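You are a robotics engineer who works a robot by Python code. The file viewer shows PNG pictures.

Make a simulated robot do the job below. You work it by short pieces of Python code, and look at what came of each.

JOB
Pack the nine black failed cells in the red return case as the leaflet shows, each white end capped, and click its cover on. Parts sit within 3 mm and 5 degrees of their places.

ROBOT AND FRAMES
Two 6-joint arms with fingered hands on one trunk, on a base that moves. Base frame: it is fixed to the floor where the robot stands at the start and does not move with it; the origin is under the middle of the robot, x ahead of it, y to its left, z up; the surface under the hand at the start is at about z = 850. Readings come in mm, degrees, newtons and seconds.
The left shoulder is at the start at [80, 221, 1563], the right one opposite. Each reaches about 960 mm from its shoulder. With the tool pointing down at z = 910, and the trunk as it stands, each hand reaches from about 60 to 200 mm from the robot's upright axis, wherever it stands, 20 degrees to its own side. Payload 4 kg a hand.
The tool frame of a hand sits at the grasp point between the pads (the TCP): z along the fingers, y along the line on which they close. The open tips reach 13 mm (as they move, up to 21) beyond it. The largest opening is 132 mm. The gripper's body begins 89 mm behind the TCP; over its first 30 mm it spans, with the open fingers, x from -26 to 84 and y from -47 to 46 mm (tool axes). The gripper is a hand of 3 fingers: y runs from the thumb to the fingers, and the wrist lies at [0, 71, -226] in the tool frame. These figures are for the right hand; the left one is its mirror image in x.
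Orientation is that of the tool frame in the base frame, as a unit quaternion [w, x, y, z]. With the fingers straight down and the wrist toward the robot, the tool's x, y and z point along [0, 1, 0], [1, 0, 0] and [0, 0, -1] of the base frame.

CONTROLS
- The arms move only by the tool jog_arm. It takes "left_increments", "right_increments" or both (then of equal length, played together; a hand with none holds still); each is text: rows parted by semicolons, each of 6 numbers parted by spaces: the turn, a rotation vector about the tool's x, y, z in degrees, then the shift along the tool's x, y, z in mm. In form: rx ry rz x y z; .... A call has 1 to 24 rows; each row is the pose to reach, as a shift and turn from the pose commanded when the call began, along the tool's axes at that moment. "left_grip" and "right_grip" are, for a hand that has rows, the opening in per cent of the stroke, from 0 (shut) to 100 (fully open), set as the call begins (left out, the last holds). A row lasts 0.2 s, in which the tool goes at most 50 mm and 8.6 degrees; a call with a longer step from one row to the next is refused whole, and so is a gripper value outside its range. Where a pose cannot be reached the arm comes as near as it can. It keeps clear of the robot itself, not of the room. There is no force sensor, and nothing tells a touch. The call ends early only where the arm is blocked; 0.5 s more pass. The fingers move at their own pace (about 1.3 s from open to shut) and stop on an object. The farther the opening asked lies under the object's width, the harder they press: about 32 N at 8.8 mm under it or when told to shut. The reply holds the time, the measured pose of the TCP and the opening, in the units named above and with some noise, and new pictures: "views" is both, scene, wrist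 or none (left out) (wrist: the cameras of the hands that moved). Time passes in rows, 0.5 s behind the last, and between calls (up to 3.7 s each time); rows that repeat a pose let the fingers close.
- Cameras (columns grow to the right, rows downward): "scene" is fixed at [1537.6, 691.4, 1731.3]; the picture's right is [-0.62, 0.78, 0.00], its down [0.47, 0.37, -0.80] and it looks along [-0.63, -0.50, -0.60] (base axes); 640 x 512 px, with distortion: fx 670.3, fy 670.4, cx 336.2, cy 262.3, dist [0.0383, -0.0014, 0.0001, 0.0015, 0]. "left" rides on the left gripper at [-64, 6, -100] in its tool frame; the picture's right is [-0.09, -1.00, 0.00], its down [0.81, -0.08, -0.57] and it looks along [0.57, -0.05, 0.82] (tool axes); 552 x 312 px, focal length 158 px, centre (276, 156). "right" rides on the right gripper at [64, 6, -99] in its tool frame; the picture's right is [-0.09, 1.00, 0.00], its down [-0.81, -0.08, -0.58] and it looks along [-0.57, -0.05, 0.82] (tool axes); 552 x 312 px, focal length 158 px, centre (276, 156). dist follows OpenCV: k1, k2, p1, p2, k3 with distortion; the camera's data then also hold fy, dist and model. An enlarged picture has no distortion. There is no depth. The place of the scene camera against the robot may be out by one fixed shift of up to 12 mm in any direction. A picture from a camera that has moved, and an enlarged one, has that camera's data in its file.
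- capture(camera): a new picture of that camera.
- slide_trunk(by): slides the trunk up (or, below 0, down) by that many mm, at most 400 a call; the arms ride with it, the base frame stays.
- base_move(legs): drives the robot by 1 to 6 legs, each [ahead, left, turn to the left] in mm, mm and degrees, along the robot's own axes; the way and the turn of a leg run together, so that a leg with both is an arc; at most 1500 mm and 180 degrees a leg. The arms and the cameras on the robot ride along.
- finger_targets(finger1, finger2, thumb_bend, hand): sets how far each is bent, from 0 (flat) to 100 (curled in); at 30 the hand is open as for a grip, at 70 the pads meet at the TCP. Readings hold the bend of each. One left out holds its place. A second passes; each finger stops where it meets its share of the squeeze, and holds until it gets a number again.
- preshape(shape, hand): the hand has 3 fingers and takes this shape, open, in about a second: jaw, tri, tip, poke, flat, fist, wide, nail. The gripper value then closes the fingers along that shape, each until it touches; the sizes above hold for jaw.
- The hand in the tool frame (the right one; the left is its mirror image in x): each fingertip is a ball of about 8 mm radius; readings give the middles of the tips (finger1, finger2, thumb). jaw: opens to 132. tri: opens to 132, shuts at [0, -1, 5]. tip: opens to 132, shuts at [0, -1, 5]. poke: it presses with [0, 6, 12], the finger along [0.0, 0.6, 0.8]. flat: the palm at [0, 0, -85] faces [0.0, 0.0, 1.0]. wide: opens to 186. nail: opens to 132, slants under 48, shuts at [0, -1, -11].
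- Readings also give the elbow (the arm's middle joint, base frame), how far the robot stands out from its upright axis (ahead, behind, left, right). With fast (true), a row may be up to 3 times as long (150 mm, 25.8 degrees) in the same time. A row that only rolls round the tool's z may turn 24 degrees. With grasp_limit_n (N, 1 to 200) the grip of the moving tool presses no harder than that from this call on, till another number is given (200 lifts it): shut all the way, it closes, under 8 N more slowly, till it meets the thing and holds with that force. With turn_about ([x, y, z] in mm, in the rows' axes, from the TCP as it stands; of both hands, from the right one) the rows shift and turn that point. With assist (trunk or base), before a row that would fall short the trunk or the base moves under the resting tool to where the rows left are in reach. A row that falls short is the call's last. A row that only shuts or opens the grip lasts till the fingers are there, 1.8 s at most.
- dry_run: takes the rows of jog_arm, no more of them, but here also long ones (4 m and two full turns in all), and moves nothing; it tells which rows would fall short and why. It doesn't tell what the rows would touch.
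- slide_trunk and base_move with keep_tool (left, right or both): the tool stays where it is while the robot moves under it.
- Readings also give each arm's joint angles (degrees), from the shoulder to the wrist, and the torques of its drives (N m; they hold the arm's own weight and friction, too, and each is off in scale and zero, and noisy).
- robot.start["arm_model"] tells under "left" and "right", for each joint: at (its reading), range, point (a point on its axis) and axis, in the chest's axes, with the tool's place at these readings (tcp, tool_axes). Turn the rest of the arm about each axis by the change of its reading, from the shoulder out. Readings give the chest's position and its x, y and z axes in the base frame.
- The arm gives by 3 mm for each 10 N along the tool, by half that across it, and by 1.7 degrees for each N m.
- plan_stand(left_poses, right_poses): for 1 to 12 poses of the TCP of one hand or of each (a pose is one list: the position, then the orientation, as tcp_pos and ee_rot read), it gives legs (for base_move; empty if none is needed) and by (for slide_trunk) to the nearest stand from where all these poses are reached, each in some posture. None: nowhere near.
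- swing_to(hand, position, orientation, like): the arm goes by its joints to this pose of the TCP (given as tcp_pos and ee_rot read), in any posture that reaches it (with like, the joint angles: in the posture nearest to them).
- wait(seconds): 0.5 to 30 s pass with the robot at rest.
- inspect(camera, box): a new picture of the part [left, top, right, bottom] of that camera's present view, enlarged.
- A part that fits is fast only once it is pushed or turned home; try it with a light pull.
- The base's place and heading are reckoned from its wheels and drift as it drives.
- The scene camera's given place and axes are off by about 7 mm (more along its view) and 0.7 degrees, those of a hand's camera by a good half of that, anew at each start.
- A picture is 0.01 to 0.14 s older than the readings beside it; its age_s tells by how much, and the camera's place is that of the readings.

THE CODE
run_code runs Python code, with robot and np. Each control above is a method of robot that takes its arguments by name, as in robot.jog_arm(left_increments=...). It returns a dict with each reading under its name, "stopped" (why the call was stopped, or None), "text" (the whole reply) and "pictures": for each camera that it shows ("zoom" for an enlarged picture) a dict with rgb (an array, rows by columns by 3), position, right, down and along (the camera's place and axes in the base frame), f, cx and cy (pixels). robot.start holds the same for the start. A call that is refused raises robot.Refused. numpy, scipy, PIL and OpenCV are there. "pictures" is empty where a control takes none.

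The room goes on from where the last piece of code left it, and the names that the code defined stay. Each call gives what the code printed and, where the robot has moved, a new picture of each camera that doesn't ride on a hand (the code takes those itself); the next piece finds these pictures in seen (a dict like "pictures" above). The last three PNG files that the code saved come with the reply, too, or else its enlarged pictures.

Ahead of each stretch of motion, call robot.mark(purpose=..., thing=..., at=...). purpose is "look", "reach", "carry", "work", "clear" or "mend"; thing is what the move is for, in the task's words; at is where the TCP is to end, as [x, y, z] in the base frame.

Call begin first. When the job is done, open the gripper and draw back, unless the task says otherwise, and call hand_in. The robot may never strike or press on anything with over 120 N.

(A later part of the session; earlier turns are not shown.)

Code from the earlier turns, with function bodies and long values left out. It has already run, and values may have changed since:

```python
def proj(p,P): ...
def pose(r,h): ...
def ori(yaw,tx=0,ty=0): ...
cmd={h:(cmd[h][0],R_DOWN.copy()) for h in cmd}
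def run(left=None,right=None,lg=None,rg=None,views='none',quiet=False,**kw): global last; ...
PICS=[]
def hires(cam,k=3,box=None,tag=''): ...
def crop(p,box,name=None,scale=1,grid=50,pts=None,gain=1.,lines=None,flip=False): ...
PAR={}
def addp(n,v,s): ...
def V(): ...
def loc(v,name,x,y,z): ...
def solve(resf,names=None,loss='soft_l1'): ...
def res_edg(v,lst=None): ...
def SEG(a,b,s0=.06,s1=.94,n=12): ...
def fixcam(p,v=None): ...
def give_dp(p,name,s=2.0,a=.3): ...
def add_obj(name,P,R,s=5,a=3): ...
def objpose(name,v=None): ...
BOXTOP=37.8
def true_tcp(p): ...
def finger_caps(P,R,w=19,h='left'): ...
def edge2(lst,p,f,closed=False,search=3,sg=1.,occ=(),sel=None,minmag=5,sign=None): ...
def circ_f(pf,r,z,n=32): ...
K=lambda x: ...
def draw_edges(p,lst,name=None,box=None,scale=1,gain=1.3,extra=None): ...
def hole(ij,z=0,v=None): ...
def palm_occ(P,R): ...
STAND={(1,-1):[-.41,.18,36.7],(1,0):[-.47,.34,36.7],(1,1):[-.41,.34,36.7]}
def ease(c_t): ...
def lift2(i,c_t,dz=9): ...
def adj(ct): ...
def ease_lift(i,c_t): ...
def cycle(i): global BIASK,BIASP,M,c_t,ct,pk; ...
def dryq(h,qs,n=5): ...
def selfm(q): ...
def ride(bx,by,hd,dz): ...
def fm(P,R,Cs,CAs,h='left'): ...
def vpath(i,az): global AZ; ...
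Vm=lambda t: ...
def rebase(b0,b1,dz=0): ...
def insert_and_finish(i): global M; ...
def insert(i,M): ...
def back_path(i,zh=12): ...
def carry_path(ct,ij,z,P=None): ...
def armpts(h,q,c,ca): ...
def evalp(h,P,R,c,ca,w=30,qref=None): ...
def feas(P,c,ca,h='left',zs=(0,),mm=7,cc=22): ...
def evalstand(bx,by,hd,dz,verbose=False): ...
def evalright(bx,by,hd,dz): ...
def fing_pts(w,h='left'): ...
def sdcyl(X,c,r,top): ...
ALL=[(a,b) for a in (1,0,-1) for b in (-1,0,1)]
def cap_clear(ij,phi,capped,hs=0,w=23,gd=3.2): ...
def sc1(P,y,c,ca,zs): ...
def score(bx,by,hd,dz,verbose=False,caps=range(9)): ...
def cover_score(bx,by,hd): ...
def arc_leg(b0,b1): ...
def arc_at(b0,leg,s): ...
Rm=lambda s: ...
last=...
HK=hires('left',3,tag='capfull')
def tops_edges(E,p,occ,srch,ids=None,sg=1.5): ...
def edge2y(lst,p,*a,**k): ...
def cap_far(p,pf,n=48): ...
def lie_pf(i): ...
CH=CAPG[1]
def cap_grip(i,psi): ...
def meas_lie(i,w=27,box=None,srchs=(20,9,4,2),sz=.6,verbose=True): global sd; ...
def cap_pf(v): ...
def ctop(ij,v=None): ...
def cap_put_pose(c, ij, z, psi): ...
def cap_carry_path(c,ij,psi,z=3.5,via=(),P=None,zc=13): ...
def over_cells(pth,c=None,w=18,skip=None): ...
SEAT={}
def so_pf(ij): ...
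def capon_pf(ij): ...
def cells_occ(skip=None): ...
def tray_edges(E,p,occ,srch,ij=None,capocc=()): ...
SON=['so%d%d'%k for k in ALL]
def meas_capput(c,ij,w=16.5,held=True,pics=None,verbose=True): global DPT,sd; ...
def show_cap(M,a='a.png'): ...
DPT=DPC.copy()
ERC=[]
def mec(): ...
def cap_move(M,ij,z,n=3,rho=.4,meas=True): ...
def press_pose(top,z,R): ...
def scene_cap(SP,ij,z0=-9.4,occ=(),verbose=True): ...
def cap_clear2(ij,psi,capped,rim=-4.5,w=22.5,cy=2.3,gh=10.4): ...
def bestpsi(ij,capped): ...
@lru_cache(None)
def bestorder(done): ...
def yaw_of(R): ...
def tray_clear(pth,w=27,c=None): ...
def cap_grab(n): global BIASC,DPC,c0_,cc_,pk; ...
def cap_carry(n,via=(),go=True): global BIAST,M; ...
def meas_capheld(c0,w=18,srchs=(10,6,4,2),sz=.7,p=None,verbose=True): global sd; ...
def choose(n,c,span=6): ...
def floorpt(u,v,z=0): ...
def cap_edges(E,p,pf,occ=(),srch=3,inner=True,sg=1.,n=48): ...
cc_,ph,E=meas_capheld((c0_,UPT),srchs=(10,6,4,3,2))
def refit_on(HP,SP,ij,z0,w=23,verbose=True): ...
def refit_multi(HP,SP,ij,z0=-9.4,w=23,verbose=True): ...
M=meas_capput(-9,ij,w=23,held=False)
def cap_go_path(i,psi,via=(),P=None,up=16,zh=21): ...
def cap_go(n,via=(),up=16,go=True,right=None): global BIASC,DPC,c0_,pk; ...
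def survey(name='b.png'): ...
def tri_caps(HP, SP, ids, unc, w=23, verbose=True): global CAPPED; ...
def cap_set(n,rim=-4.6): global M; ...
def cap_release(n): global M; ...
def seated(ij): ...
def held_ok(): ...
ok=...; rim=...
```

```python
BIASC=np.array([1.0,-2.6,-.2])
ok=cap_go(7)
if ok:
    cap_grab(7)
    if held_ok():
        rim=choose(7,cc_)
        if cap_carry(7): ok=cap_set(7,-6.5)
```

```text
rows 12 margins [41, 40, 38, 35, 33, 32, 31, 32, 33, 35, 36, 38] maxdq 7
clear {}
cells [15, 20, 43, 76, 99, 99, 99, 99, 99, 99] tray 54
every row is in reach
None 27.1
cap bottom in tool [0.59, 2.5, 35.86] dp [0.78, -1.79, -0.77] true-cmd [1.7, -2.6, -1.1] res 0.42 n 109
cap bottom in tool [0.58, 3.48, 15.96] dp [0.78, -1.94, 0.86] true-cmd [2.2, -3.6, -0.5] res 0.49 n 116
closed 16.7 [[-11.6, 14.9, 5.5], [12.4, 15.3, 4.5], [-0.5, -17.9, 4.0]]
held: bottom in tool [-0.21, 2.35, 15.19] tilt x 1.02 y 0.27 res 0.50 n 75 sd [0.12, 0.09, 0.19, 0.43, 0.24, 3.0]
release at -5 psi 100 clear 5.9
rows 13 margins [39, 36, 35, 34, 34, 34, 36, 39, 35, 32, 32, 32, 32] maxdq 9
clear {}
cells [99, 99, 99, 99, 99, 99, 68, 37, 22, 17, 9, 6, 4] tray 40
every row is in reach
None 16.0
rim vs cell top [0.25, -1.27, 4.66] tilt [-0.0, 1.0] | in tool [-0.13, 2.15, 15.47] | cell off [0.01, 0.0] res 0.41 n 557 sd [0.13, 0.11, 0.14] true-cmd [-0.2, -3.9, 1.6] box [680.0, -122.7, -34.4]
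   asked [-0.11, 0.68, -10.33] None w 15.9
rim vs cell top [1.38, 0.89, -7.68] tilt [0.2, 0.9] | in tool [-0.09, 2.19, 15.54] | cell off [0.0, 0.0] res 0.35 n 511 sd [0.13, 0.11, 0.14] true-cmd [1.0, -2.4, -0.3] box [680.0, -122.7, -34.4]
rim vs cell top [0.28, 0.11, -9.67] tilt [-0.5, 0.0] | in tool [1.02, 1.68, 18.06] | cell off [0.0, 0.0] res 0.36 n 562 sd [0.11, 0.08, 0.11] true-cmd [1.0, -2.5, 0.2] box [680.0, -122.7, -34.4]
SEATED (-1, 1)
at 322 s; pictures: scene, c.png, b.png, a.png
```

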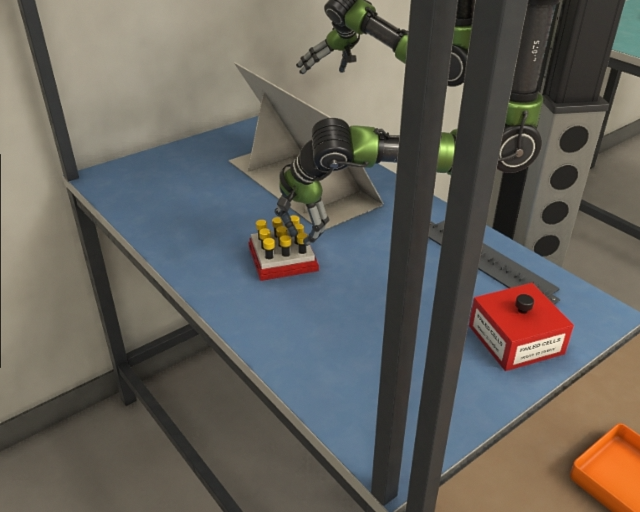

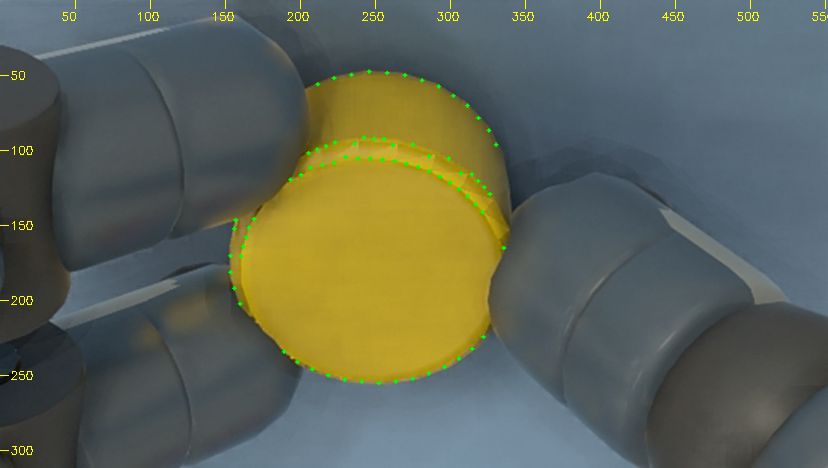

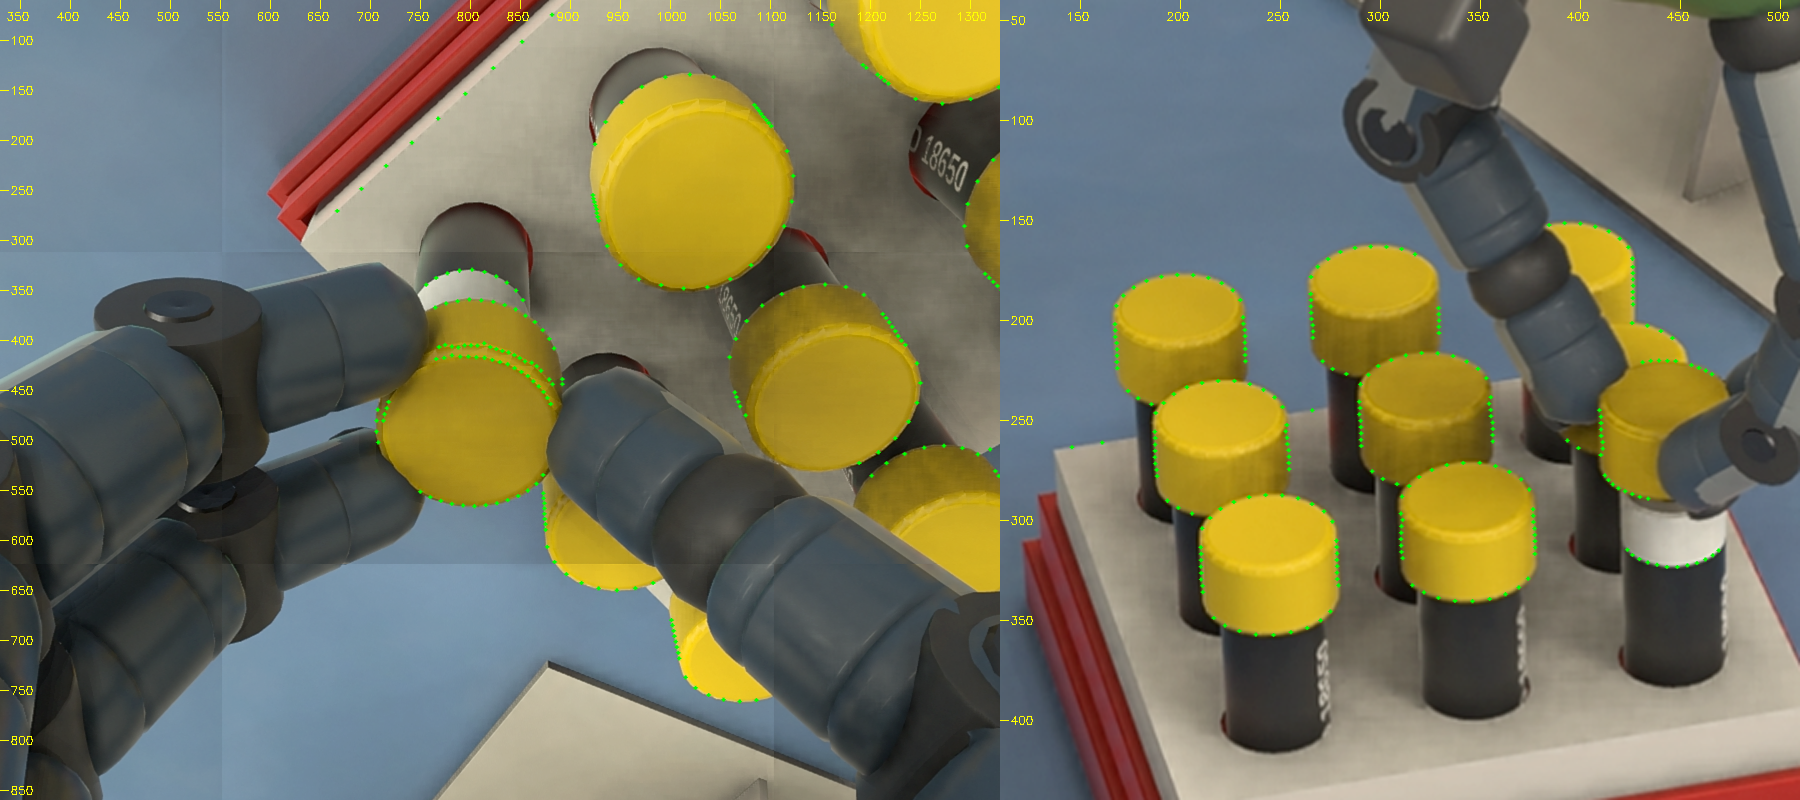

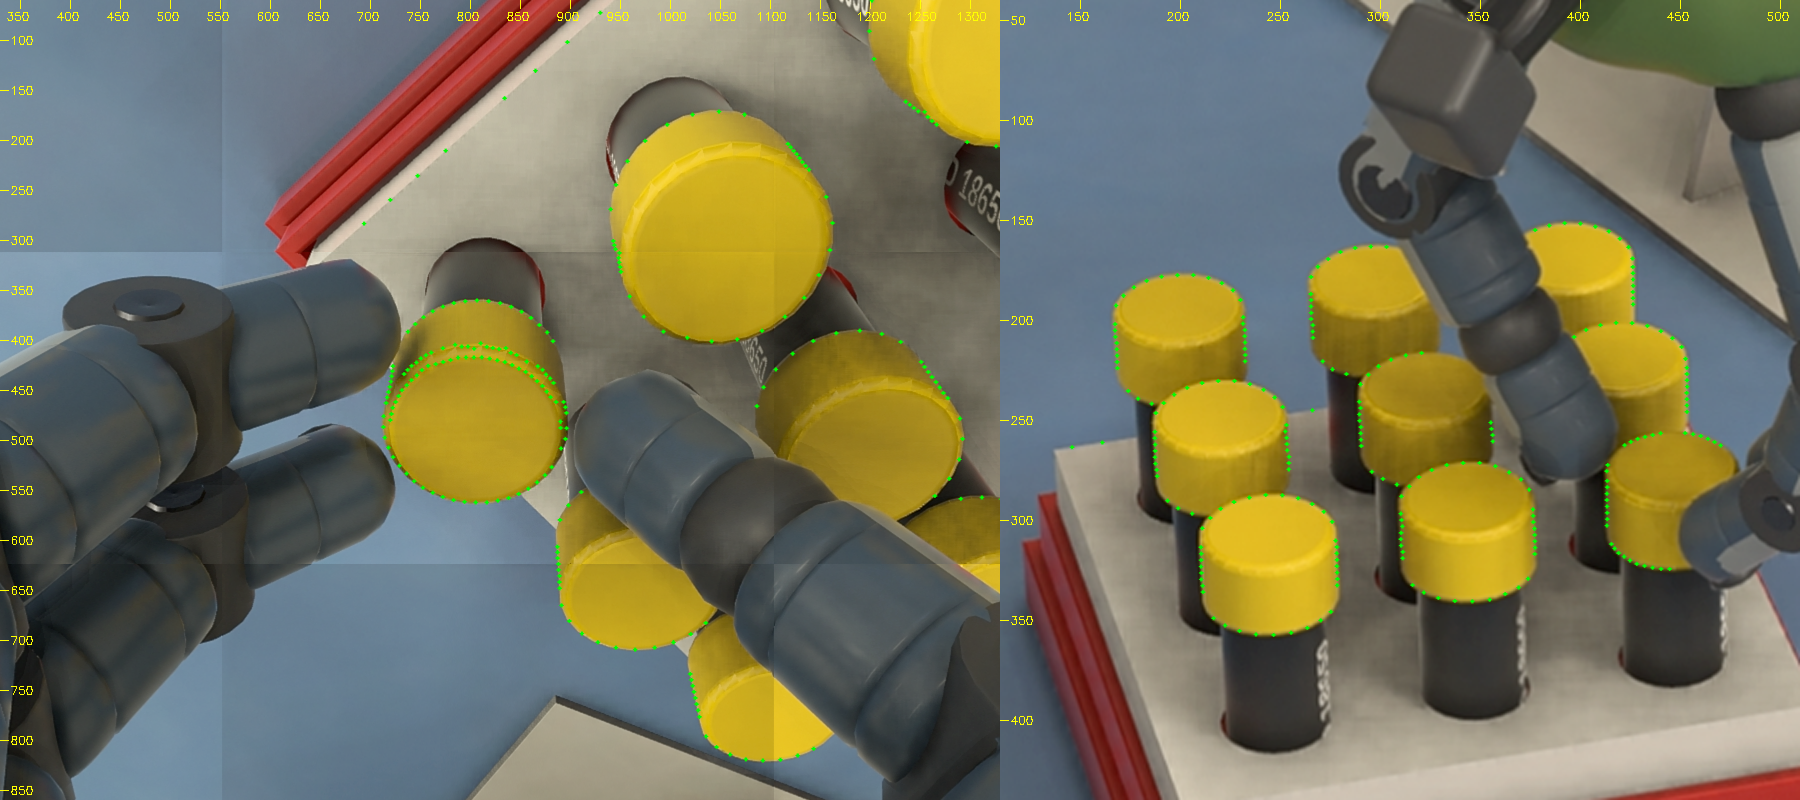

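```python
ERC.append(M['tcp'][0]-cmd['left'][0]);print(mec())
RP=ori(100)
def ppose(ij,z,R=None):
    R=RP if R is None else R
    return ctop(ij)+[0,0,-9.45+CH+z]-R@[0,1.7,11.9]-mec(),R
def press_look(ij,name='a.png'):
    SP=hires('scene',6,box=(228,190,334,275),tag='pressed');P,R=pose(last,'left');P=P+DPT
    occ=[(a,b,r+2.5) for a,b,r in finger_caps(P,R,-12)]+palm_occ(P,R);o,E=scene_cap(SP,ij,occ=occ)
    print('   sag',np.round(pose(last,'left')[0]-cmd['left'][0],1).tolist(),last['left_fingertips'],last['left_joint torques'][1:4:2])
    if name: draw_edges(SP,E,name,box=(110,100,510,440),scale=2.5,gain=1.2)
    return o,SP
ij=(-1,1)
robot.mark(purpose='work',thing='yellow caps',at=list(map(float,ppose(ij,-1.3)[0])))
P0=cmd['left'][0];Hh=ppose(ij,4.5)
run(left=[(P0+[0,0,6],cmd['left'][1]),Hh],quiet=True)
run(left=[Hh,Hh]+[ppose(ij,z) for z in (1,-1.5,-3.5,-5)],lg=0,grasp_limit_n=20,quiet=True)
o,SPa=press_look(ij)
```

```text
[ 0.1 -2.9  0.3]
(-1, 1) rim vs cell top [0.33, -0.38, -10.09] n 24
   sag [-1.6, -2.0, 4.6] [[-11.9, 2.0, 2.6], [12.1, 1.4, 3.0], [-0.2, -2.0, 1.5]] [2.89, 4.18]
at 325 s; pictures: scene, a.png
```

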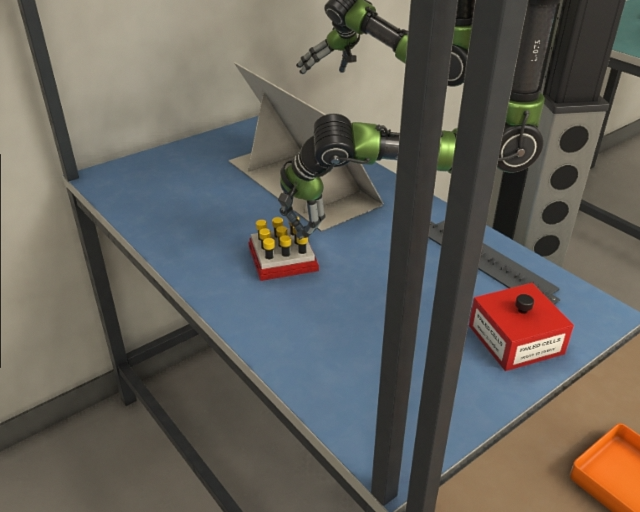

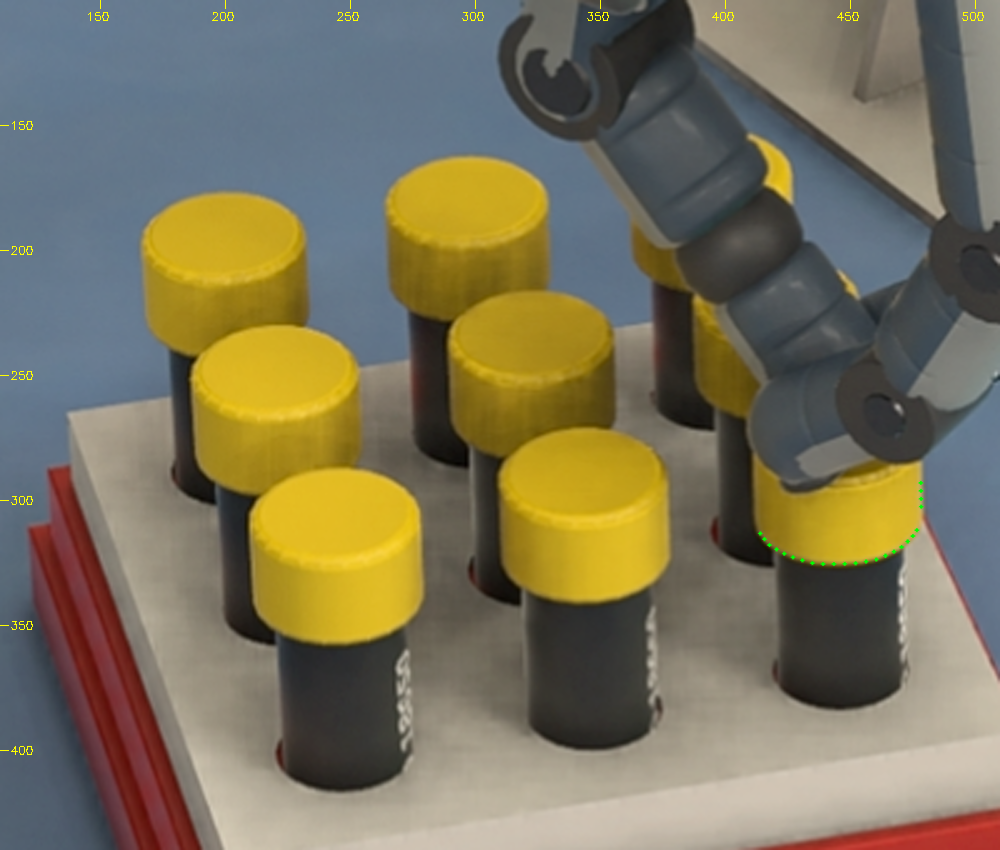

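```python
HP=hires('left',6,box=(138,64,414,220),tag='cpress')
def cam_from_caps(HP,SP,skip,w):
    give_dp(HP,'tri',1.5,.15);PAR['dp_tri'][0][:3]=DPT;PAR['dp_tri'][2][:3]=DPT
    for k in ALL: addp('so%d%d'%k,[0,0],.3)
    for srch in (16,7,3):
        P,R=true_tcp(HP);occ=[(a,b,r+1) for a,b,r in finger_caps(P,R,w)];E=[]
        for k in ALL:
            if k==skip: continue
            cap_edges(E,HP,capon_pf(k),occ+cells_occ(k),srch,inner=False,sg=1.5,n=24);cap_edges(E,SP,capon_pf(k),occ+palm_occ(P,R)+cells_occ(k),3,inner=False,sg=1.5,n=24)
        cn=lambda a,b:(lambda v:loc(v,'box',57*a,57*b,BOXTOP))
        for a_,b_ in [((1,-1),(-1,-1)),((1,1),(1,-1)),((-1,-1),(-1,1)),((-1,1),(1,1))]: edge2(E,HP,SEG(cn(*a_),cn(*b_),.03,.97,20),False,min(srch,8),2.,occ+cells_occ(),minmag=12)
        solve(lambda v:res_edg(v,E),['dp_tri']+(SON if srch<10 else []))
    return E
def cap_both(HP,SP,k,w,pad=1):
    P,R=true_tcp(HP);occ=[(a,b,r+pad) for a,b,r in finger_caps(P,R,w)]
    add_obj('capo',ctop(k)+[0,0,-10.1],np.eye(3),2,1.);PAR['capo'][1][2]=3
    for srch in (14,7,3,2):
        E=[];o=occ+cells_occ(k);cap_edges(E,HP,cap_pf,o,srch,inner=False);nh=len(res_edg(V(),E));cap_edges(E,SP,cap_pf,o+palm_occ(P,R),max(srch*.5,2.5),inner=False,sg=.6)
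        sd=solve(lambda v:res_edg(v,E),['capo'])
    Pc,Rc=objpose('capo');o=Pc-hole(k,36.75)
    print(k,np.round(o,2).tolist(),np.round(np.degrees(Rc[:2,2]),1).tolist(),'n',nh,len(res_edg(V(),E)),'res %.2f'%np.std(res_edg(V(),E)),np.round(sd['capo'][:3],2).tolist(),'in tool',np.round(R.T@(Pc-P),1).tolist())
    return o,E
E0=cam_from_caps(HP,SPa,ij,-14);o,E=cap_both(HP,SPa,ij,-14,0)
show_cap(dict(HP=HP,SP=SPa,E=E0+E))
```

```text
(-1, 1) [0.27, 0.06, -9.99] [0.0, -0.0] n 0 27 res 0.30 [1.34, 1.17, 1.28] in tool [-0.8, 1.6, 24.7]
at 325 s; pictures: a.png
```

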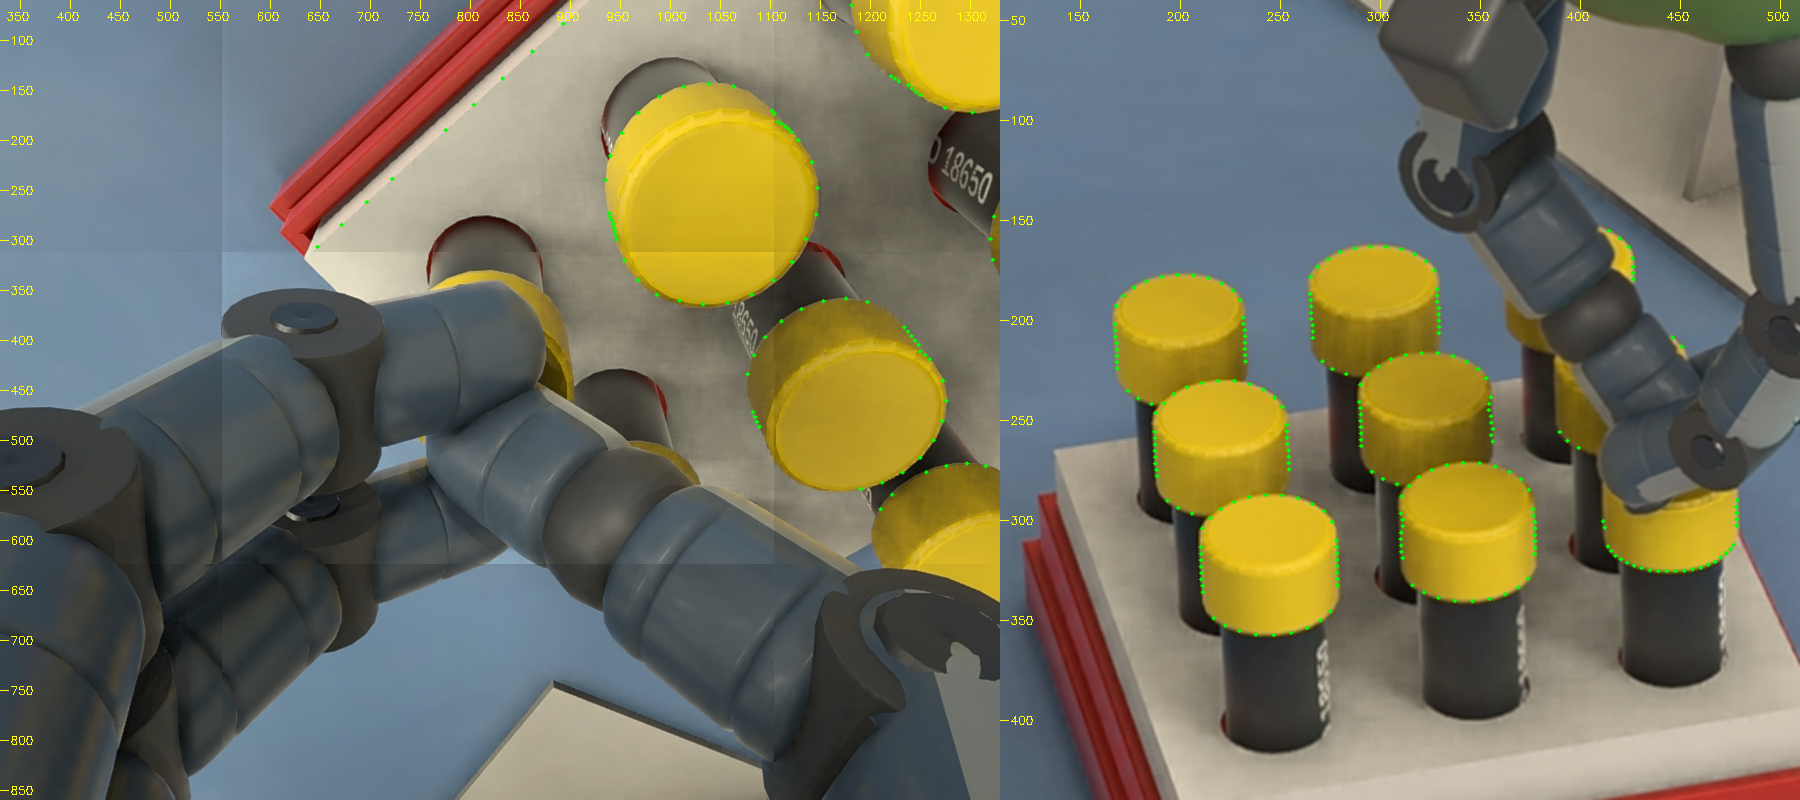

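```python
def cap_pressed(HP,SP,k):
    P,R=true_tcp(HP);occ=[(a,b,r+1) for a,b,r in finger_caps(P,R,-14)]+cells_occ(k)
    add_obj('capo',ctop(k)+[0,0,-10.1],np.eye(3),2,1.);PAR['capo'][1][2]=3
    for srch in (9,5,3,2):
        E=[];f=circ_f(cap_pf,lambda v:v['capg'][0],K(0),64);X=(f(V())-objpose('capo')[0])@R
        edge2y(E,HP,f,True,srch,1.,(),(X[:,0]<-4.5)&(X[:,1]<4),minmag=8,sign=None);nh=len(res_edg(V(),E))
        cap_edges(E,SP,cap_pf,occ+palm_occ(P,R),max(srch*.6,2.5),inner=False,sg=.6)
        sd=solve(lambda v:res_edg(v,E),['capo'])
    Pc,Rc=objpose('capo');o=Pc-hole(k,36.75)
    print(k,np.round(o,2).tolist(),np.round(np.degrees(Rc[:2,2]),1).tolist(),'n',nh,len(res_edg(V(),E)),'res %.2f'%np.std(res_edg(V(),E)),np.round(sd['capo'][:3],2).tolist(),'in tool',np.round(R.T@(Pc-P),1).tolist())
    return o,E
o,E=cap_pressed(HP,SPa,ij);draw_edges(HP,E,'a.png',box=(700,280,950,480),scale=4)
```

```text
(-1, 1) [-0.29, -0.78, -10.83] [-1.3, 0.3] n 16 41 res 0.53 [0.09, 0.1, 0.19] in tool [-0.1, 0.9, 25.5]
at 325 s; pictures: a.png
```

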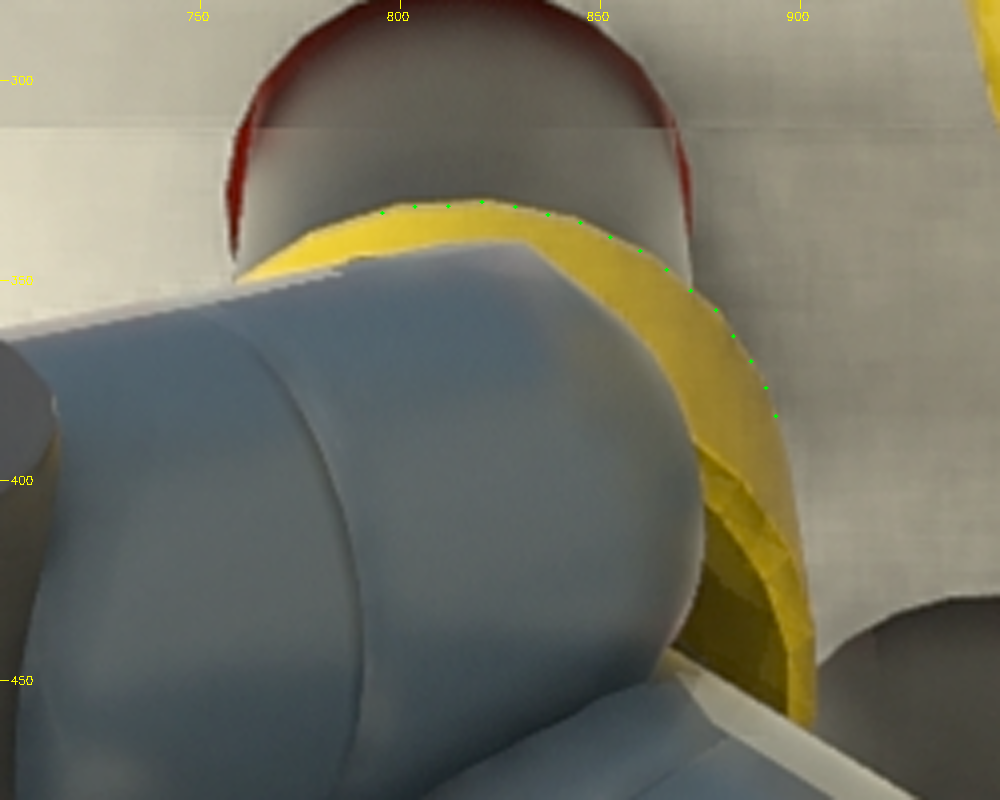

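```python
SEAT[ij]=-10.78;cur=ij
def press_next(nx,depth=-5.5):
    global cur
    a=cmd['left'][0];A=lambda z:(np.r_[a[:2],ppose(cur,z)[0][2]],RP);B=lambda z:ppose(nx,z)
    rows=[A(0),A(5),((A(8)[0]+B(8)[0])/2,RP),B(6),B(2),B(-2),B(depth)]
    robot.mark(purpose='work',thing='yellow caps',at=list(map(float,B(-1.3)[0])))
    run(left=rows,quiet=True);cur=nx
    HP=hires('left',6,box=(138,64,414,220),tag='cpress');SP=hires('scene',6,box=(228,190,334,275),tag='pressed')
    E0=cam_from_caps(HP,SP,nx,-14);o,E=cap_pressed(HP,SP,nx)
    print('   sag',np.round(true_tcp(HP)[0]-cmd['left'][0]-mec(),1).tolist(),last['stopped'])
    show_cap(dict(HP=HP,SP=SP,E=E0+E));return o
for nx in [(0,1),(1,1),(1,0)]:
    o=press_next(nx)
    if o[2]>-10.25: print('CHECK');break
    SEAT[nx]=-10.78
```

```text
(0, 1) [-1.21, -1.74, -11.75] [-0.2, -0.2] n 12 35 res 0.66 [0.1, 0.11, 0.18] in tool [1.7, -0.5, 26.4]
   sag [-0.3, 1.0, 3.9] None
(1, 1) [-0.58, 1.3, -8.29] [14.4, -1.9] n 10 26 res 1.18 [0.18, 0.13, 0.44] in tool [0.3, 3.2, 22.7]
   sag [0.1, -0.1, 3.8] None
CHECK
at 329 s; pictures: scene, a.png
```

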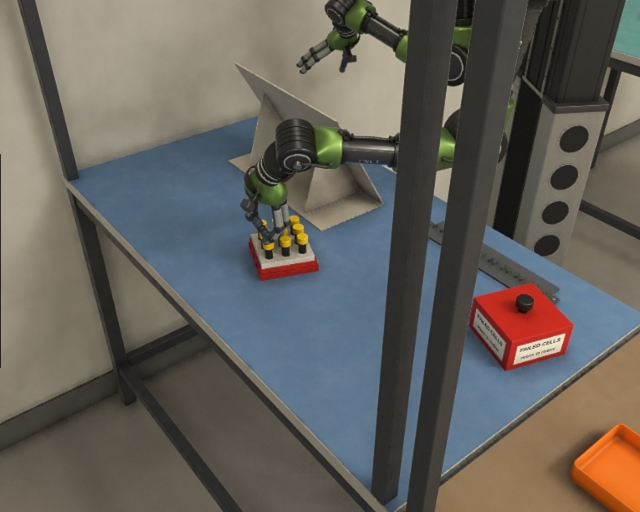

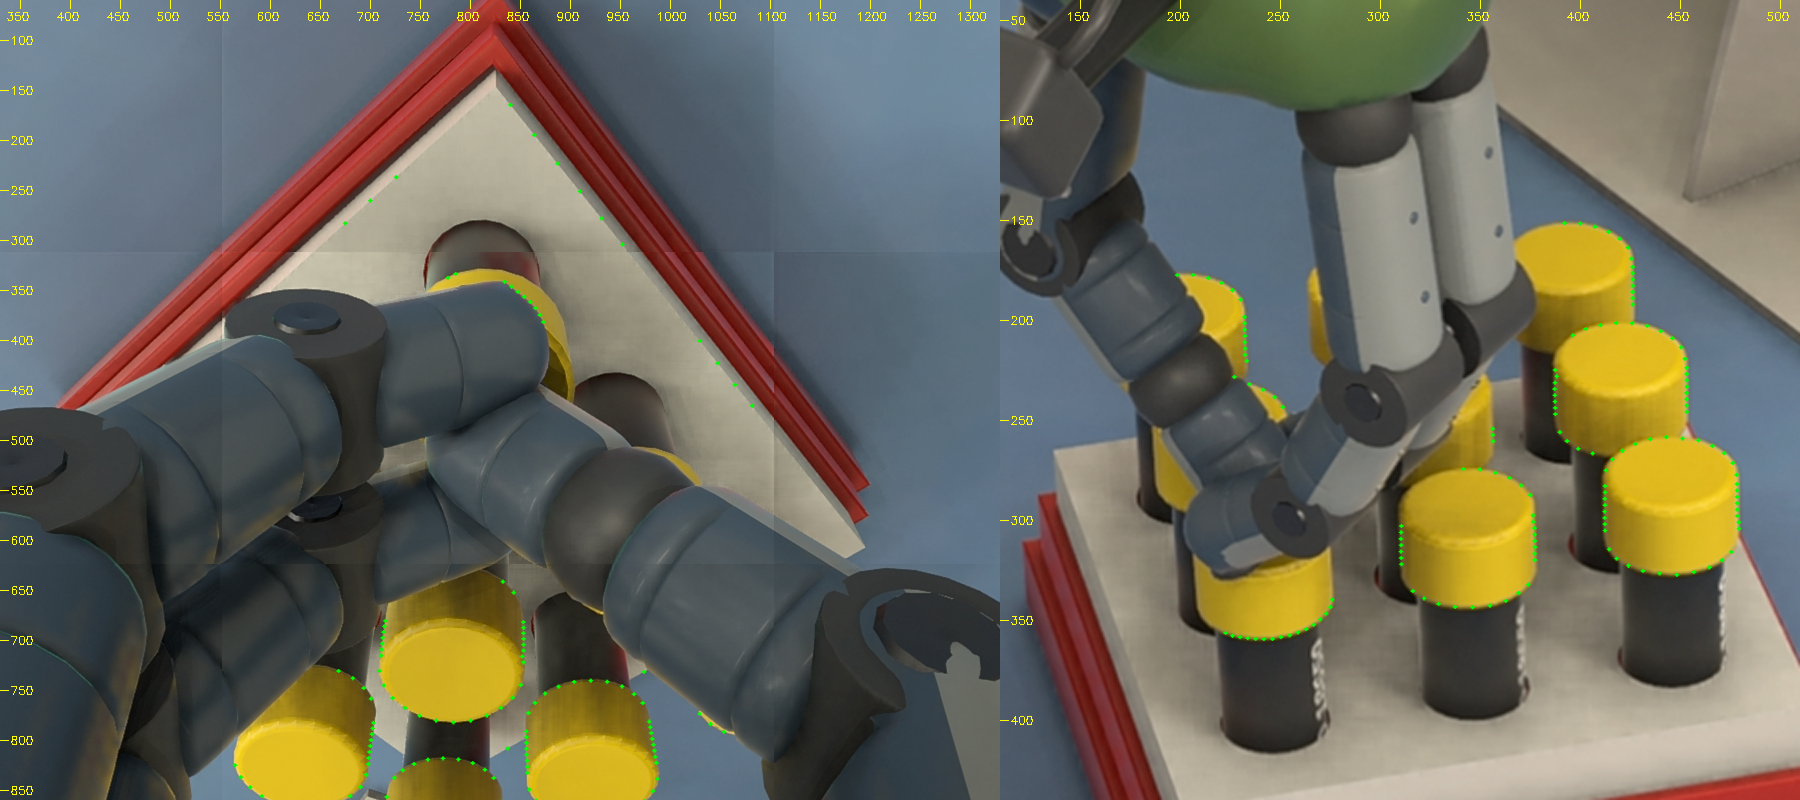

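```python
def cap_pressed(HP,SP,k):
    P,R=true_tcp(HP);occ=[(a,b,r+1) for a,b,r in finger_caps(P,R,-14)]+cells_occ(k)
    add_obj('capo',ctop(k)+[0,0,-10.1],np.eye(3),2,.5);PAR['capo'][1][2]=3
    for srch in (18,8,3,2):
        E=[];f=circ_f(cap_pf,lambda v:v['capg'][0],K(0),64);X=(f(V())-objpose('capo')[0])@R
        uv=proj(fixcam(HP),f(V()));t=uv[1]-uv[-1];s=-np.sign(np.array([-t[1],t[0]])@(uv[0]-uv.mean(0)))
        edge2y(E,HP,f,True,srch,1.,(),(X[:,0]<-4.5)&(X[:,1]<4),minmag=8,sign=s);nh=len(res_edg(V(),E))
        cap_edges(E,SP,cap_pf,occ+palm_occ(P,R),max(srch*.45,2.5),inner=False,sg=.6)
        sd=solve(lambda v:res_edg(v,E),['capo'])
    Pc,Rc=objpose('capo');o=Pc-hole(k,36.75)
    print(k,np.round(o,2).tolist(),np.round(np.degrees(Rc[:2,2]),1).tolist(),'n',nh,len(res_edg(V(),E)),'res %.2f'%np.std(res_edg(V(),E)),np.round(sd['capo'][:3],2).tolist(),'in tool',np.round(R.T@(Pc-P),1).tolist())
    return o,E
hp=[p for p in PICS if p.get('tag')=='cpress'];sp=[p for p in PICS if p.get('tag')=='pressed']
for k,n_ in [((0,1),-2),((1,1),-1)]:
    cam_from_caps(hp[n_],sp[n_],k,-14);o,E=cap_pressed(hp[n_],sp[n_],k)
for k in [(-1,1),(0,1)]: scene_cap(sp[-1],k,z0=-10)
if o[2]<-10.25:
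    SEAT[(1,1)]=-10.78
    for nx in [(1,0),(1,-1),(0,-1),(0,0),(-1,0)]:
        o=press_next(nx,-6)
        if o[2]>-10.25: print('CHECK');break
        SEAT[nx]=-10.78
```

```text
(0, 1) [-0.21, -0.85, -10.73] [-0.1, 0.1] n 16 39 res 0.28 [0.08, 0.09, 0.14] in tool [0.5, 0.2, 25.4]
(1, 1) [0.56, -0.76, -10.54] [0.0, -0.1] n 16 39 res 0.38 [0.08, 0.09, 0.14] in tool [-0.4, 0.9, 25.0]
(-1, 1) rim vs cell top [0.19, -0.26, -10.72] n 60
(0, 1) rim vs cell top [0.08, -0.13, -10.78] n 58
(1, 0) [0.3, -0.87, -10.67] [-0.0, -0.0] n 16 27 res 0.33 [0.1, 0.09, 0.22] in tool [0.1, 0.5, 25.1]
   sag [0.2, 1.0, 4.3] None
(1, -1) [-0.18, -0.6, -10.2] [0.0, 0.0] n 16 26 res 0.38 [0.11, 0.09, 0.24] in tool [0.1, 1.7, 24.1]
   sag [0.0, -0.3, 3.7] None
CHECK
at 332 s; pictures: scene, a.png
```

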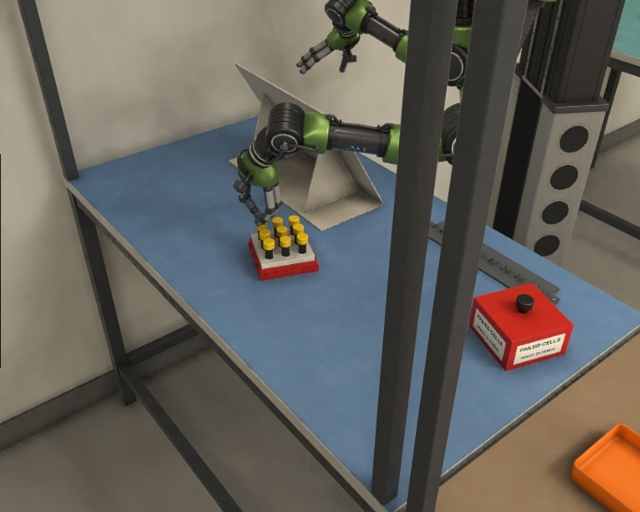

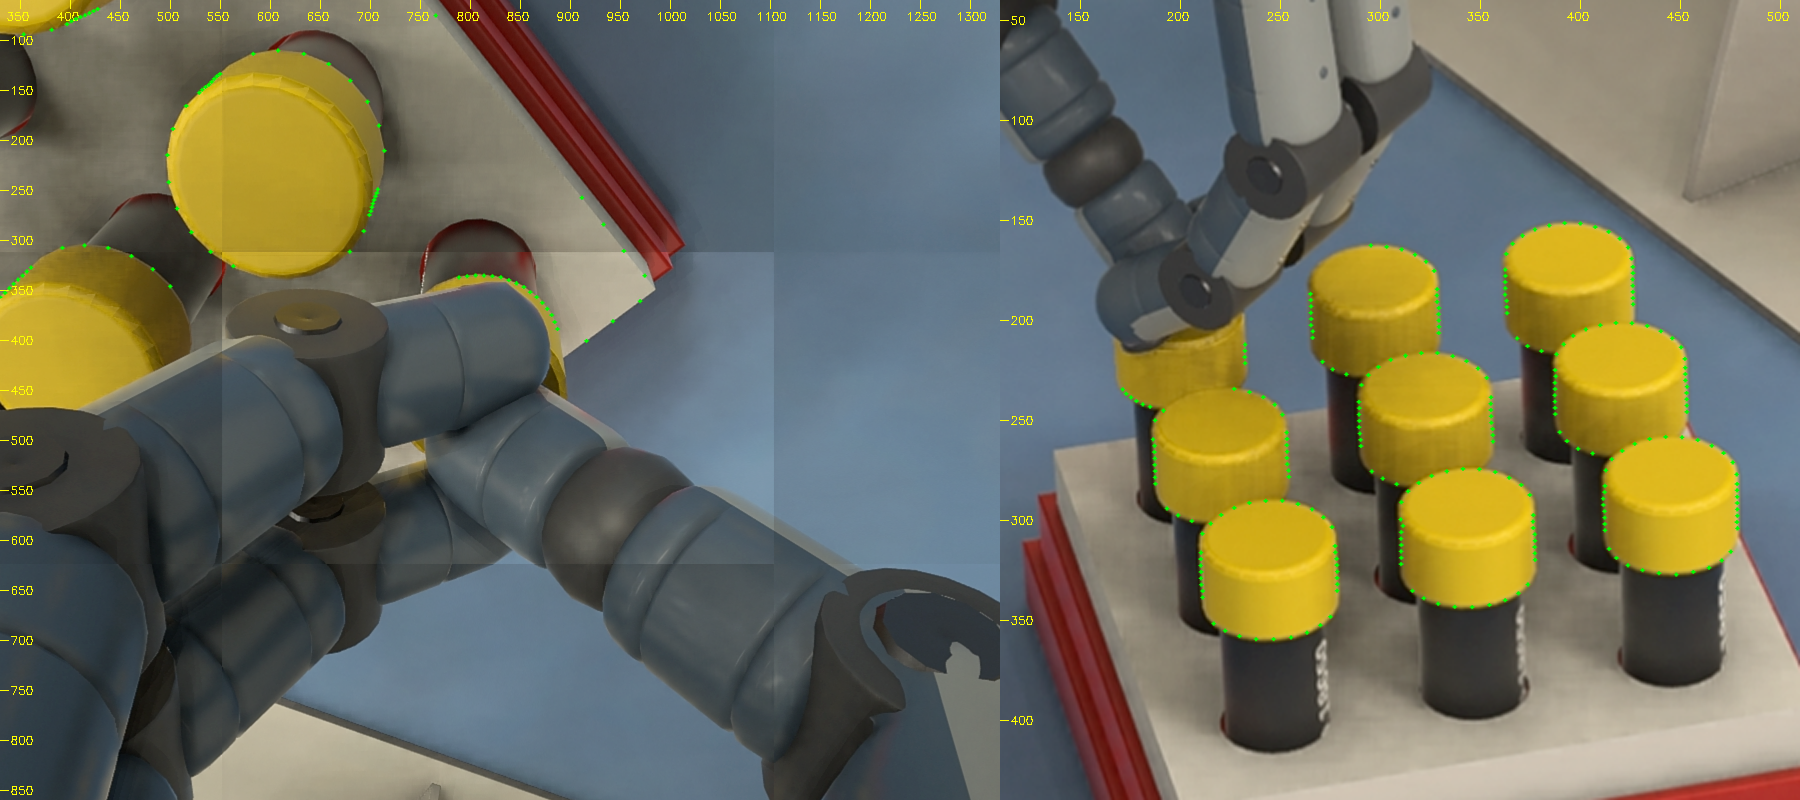

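```python
run(left=[ppose(cur,-8.5)],quiet=True)
HP=hires('left',6,box=(138,64,414,220),tag='cpress');SP=hires('scene',6,box=(228,190,334,275),tag='pressed')
E0=cam_from_caps(HP,SP,cur,-14);o,E=cap_pressed(HP,SP,cur);print('   sag',np.round(true_tcp(HP)[0]-cmd['left'][0]-mec(),1).tolist())
SEAT[cur]=-10.78
for nx in [(0,-1),(0,0),(-1,0)]:
    o=press_next(nx,-6.5)
    if nx==(0,-1):
        o2,_=scene_cap([p for p in PICS if p.get('tag')=='pressed'][-1],(1,-1),z0=-10,occ=[(a,b,r+2) for a,b,r in finger_caps(*pose(last,'left'),-14)])
    if o[2]>-10.1: print('CHECK');break
    SEAT[nx]=-10.78
```

```text
(1, -1) [0.05, -0.99, -10.16] [0.0, -0.0] n 16 26 res 0.39 [0.11, 0.09, 0.24] in tool [0.0, 1.8, 23.8]
   sag [0.2, -0.8, 6.0]
code47:13: RuntimeWarning: invalid value encountered in sqrt
  return a*(1-s)+b*s+rr*(cs*w+side*np.sqrt(1-cs*cs)*np.cross(u,w))
(0, -1) [0.56, -0.73, -10.22] [-0.1, 0.1] n 16 27 res 0.47 [0.1, 0.09, 0.22] in tool [-0.5, 2.2, 24.2]
   sag [0.1, -1.3, 4.3] None
(1, -1) rim vs cell top [-0.17, -0.01, -10.76] n 45
(0, 0) [-0.24, -0.96, -10.41] [-0.1, -0.1] n 16 27 res 0.42 [0.1, 0.09, 0.21] in tool [-0.1, 2.3, 24.6]
   sag [-0.0, -1.9, 4.5] None
(-1, 0) [0.31, -0.92, -10.51] [-0.0, -0.1] n 16 30 res 0.37 [0.09, 0.09, 0.19] in tool [-0.3, 1.8, 24.6]
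   sag [0.1, -1.4, 4.3] None
at 338 s; pictures: scene, a.png
```

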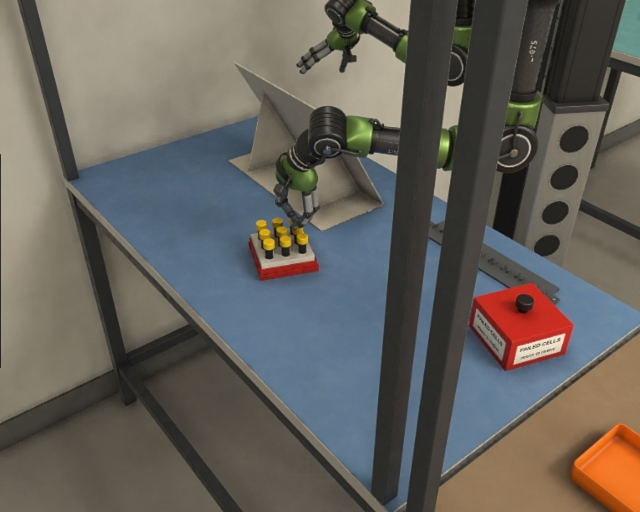

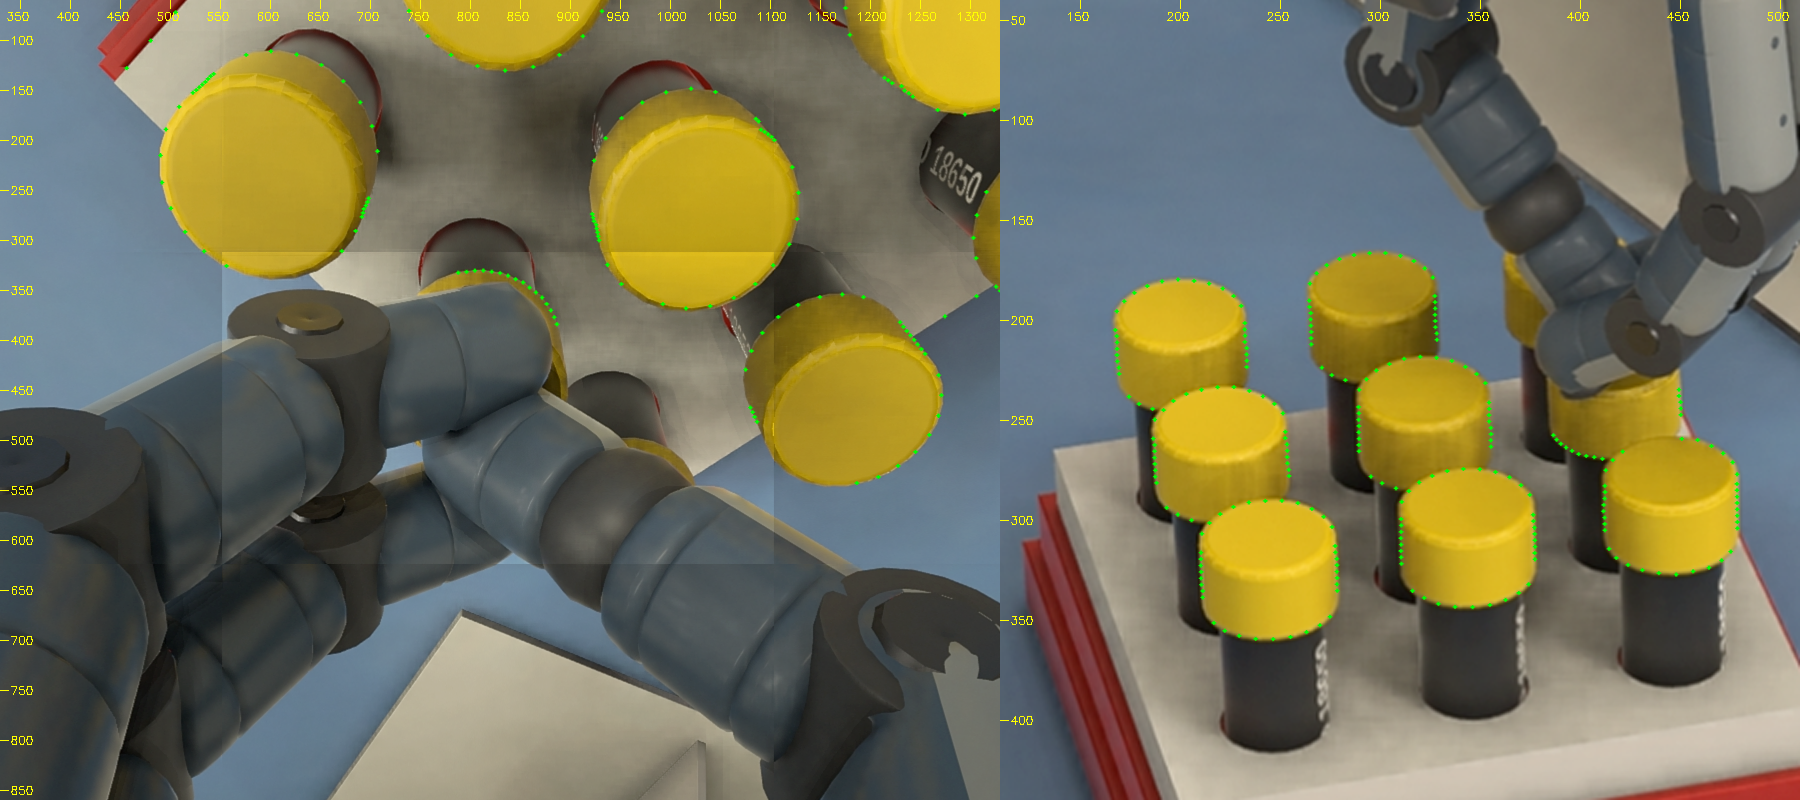

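```python
HP=[p for p in PICS if p.get('tag')=='cpress'][-1];SP=[p for p in PICS if p.get('tag')=='pressed'][-1]
cam_from_caps(HP,SP,cur,-14)
for k in ALL:
    if k not in (cur,(-1,-1)): cap_both(HP,SP,k,-14)
v=V();print({k:np.round(x,2).tolist() for k,x in v.items() if k in('tray','cover','box','zt') or 'kn' in k or k.startswith(('tr','cv','cov'))})
SCV=hires('scene',6,box=(468,282,574,367),tag='scover');crop(SCV,(0,0,640,512),'a.png',scale=2,gain=1.4)
crop(HK,(60,740,340,920),'b.png',scale=4,gain=1.6,grid=20)
```

```text
(1, -1) [-0.16, 0.05, -10.61] [-0.0, -0.0] n 58 103 res 0.56 [0.05, 0.09, 0.07] in tool [-26.7, -73.1, 25.1]
(1, 0) [0.02, -0.53, -10.76] [-0.1, -0.5] n 33 79 res 0.60 [0.06, 0.08, 0.08] in tool [-51.8, -47.8, 25.1]
(1, 1) [0.29, 0.44, -10.24] [0.2, 0.3] n 0 58 res 0.39 [1.14, 1.13, 1.12] in tool [-77.3, -21.0, 24.4]
(0, -1) [0.72, -0.05, -10.61] [-0.3, -0.5] n 46 92 res 0.81 [0.08, 0.09, 0.1] in tool [-1.7, -48.3, 25.0]
(0, 0) [-0.24, 0.14, -10.6] [0.5, 0.6] n 55 100 res 0.63 [0.05, 0.05, 0.08] in tool [-25.8, -22.1, 24.8]
(0, 1) [0.31, -0.49, -10.81] [0.0, 0.3] n 25 83 res 0.34 [0.09, 0.09, 0.06] in tool [-51.3, 3.1, 24.9]
(-1, 1) [0.04, -0.18, -10.82] [-0.9, 0.6] n 50 105 res 0.51 [0.04, 0.05, 0.06] in tool [-25.2, 28.5, 24.8]
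{'zt': [850.3], 'tray': [679.36, -121.86, -34.58], 'trayd': [63.99, 60.73, 58.02, 14.03, 25.81, 3.92], 'cover': [588.94, 390.45, -30.55], 'coverd': [64.18, 72.67, 98.6, 15.0], 'box': [679.98, -122.66, -34.42]}
at 338 s; pictures: a.png, b.png
```

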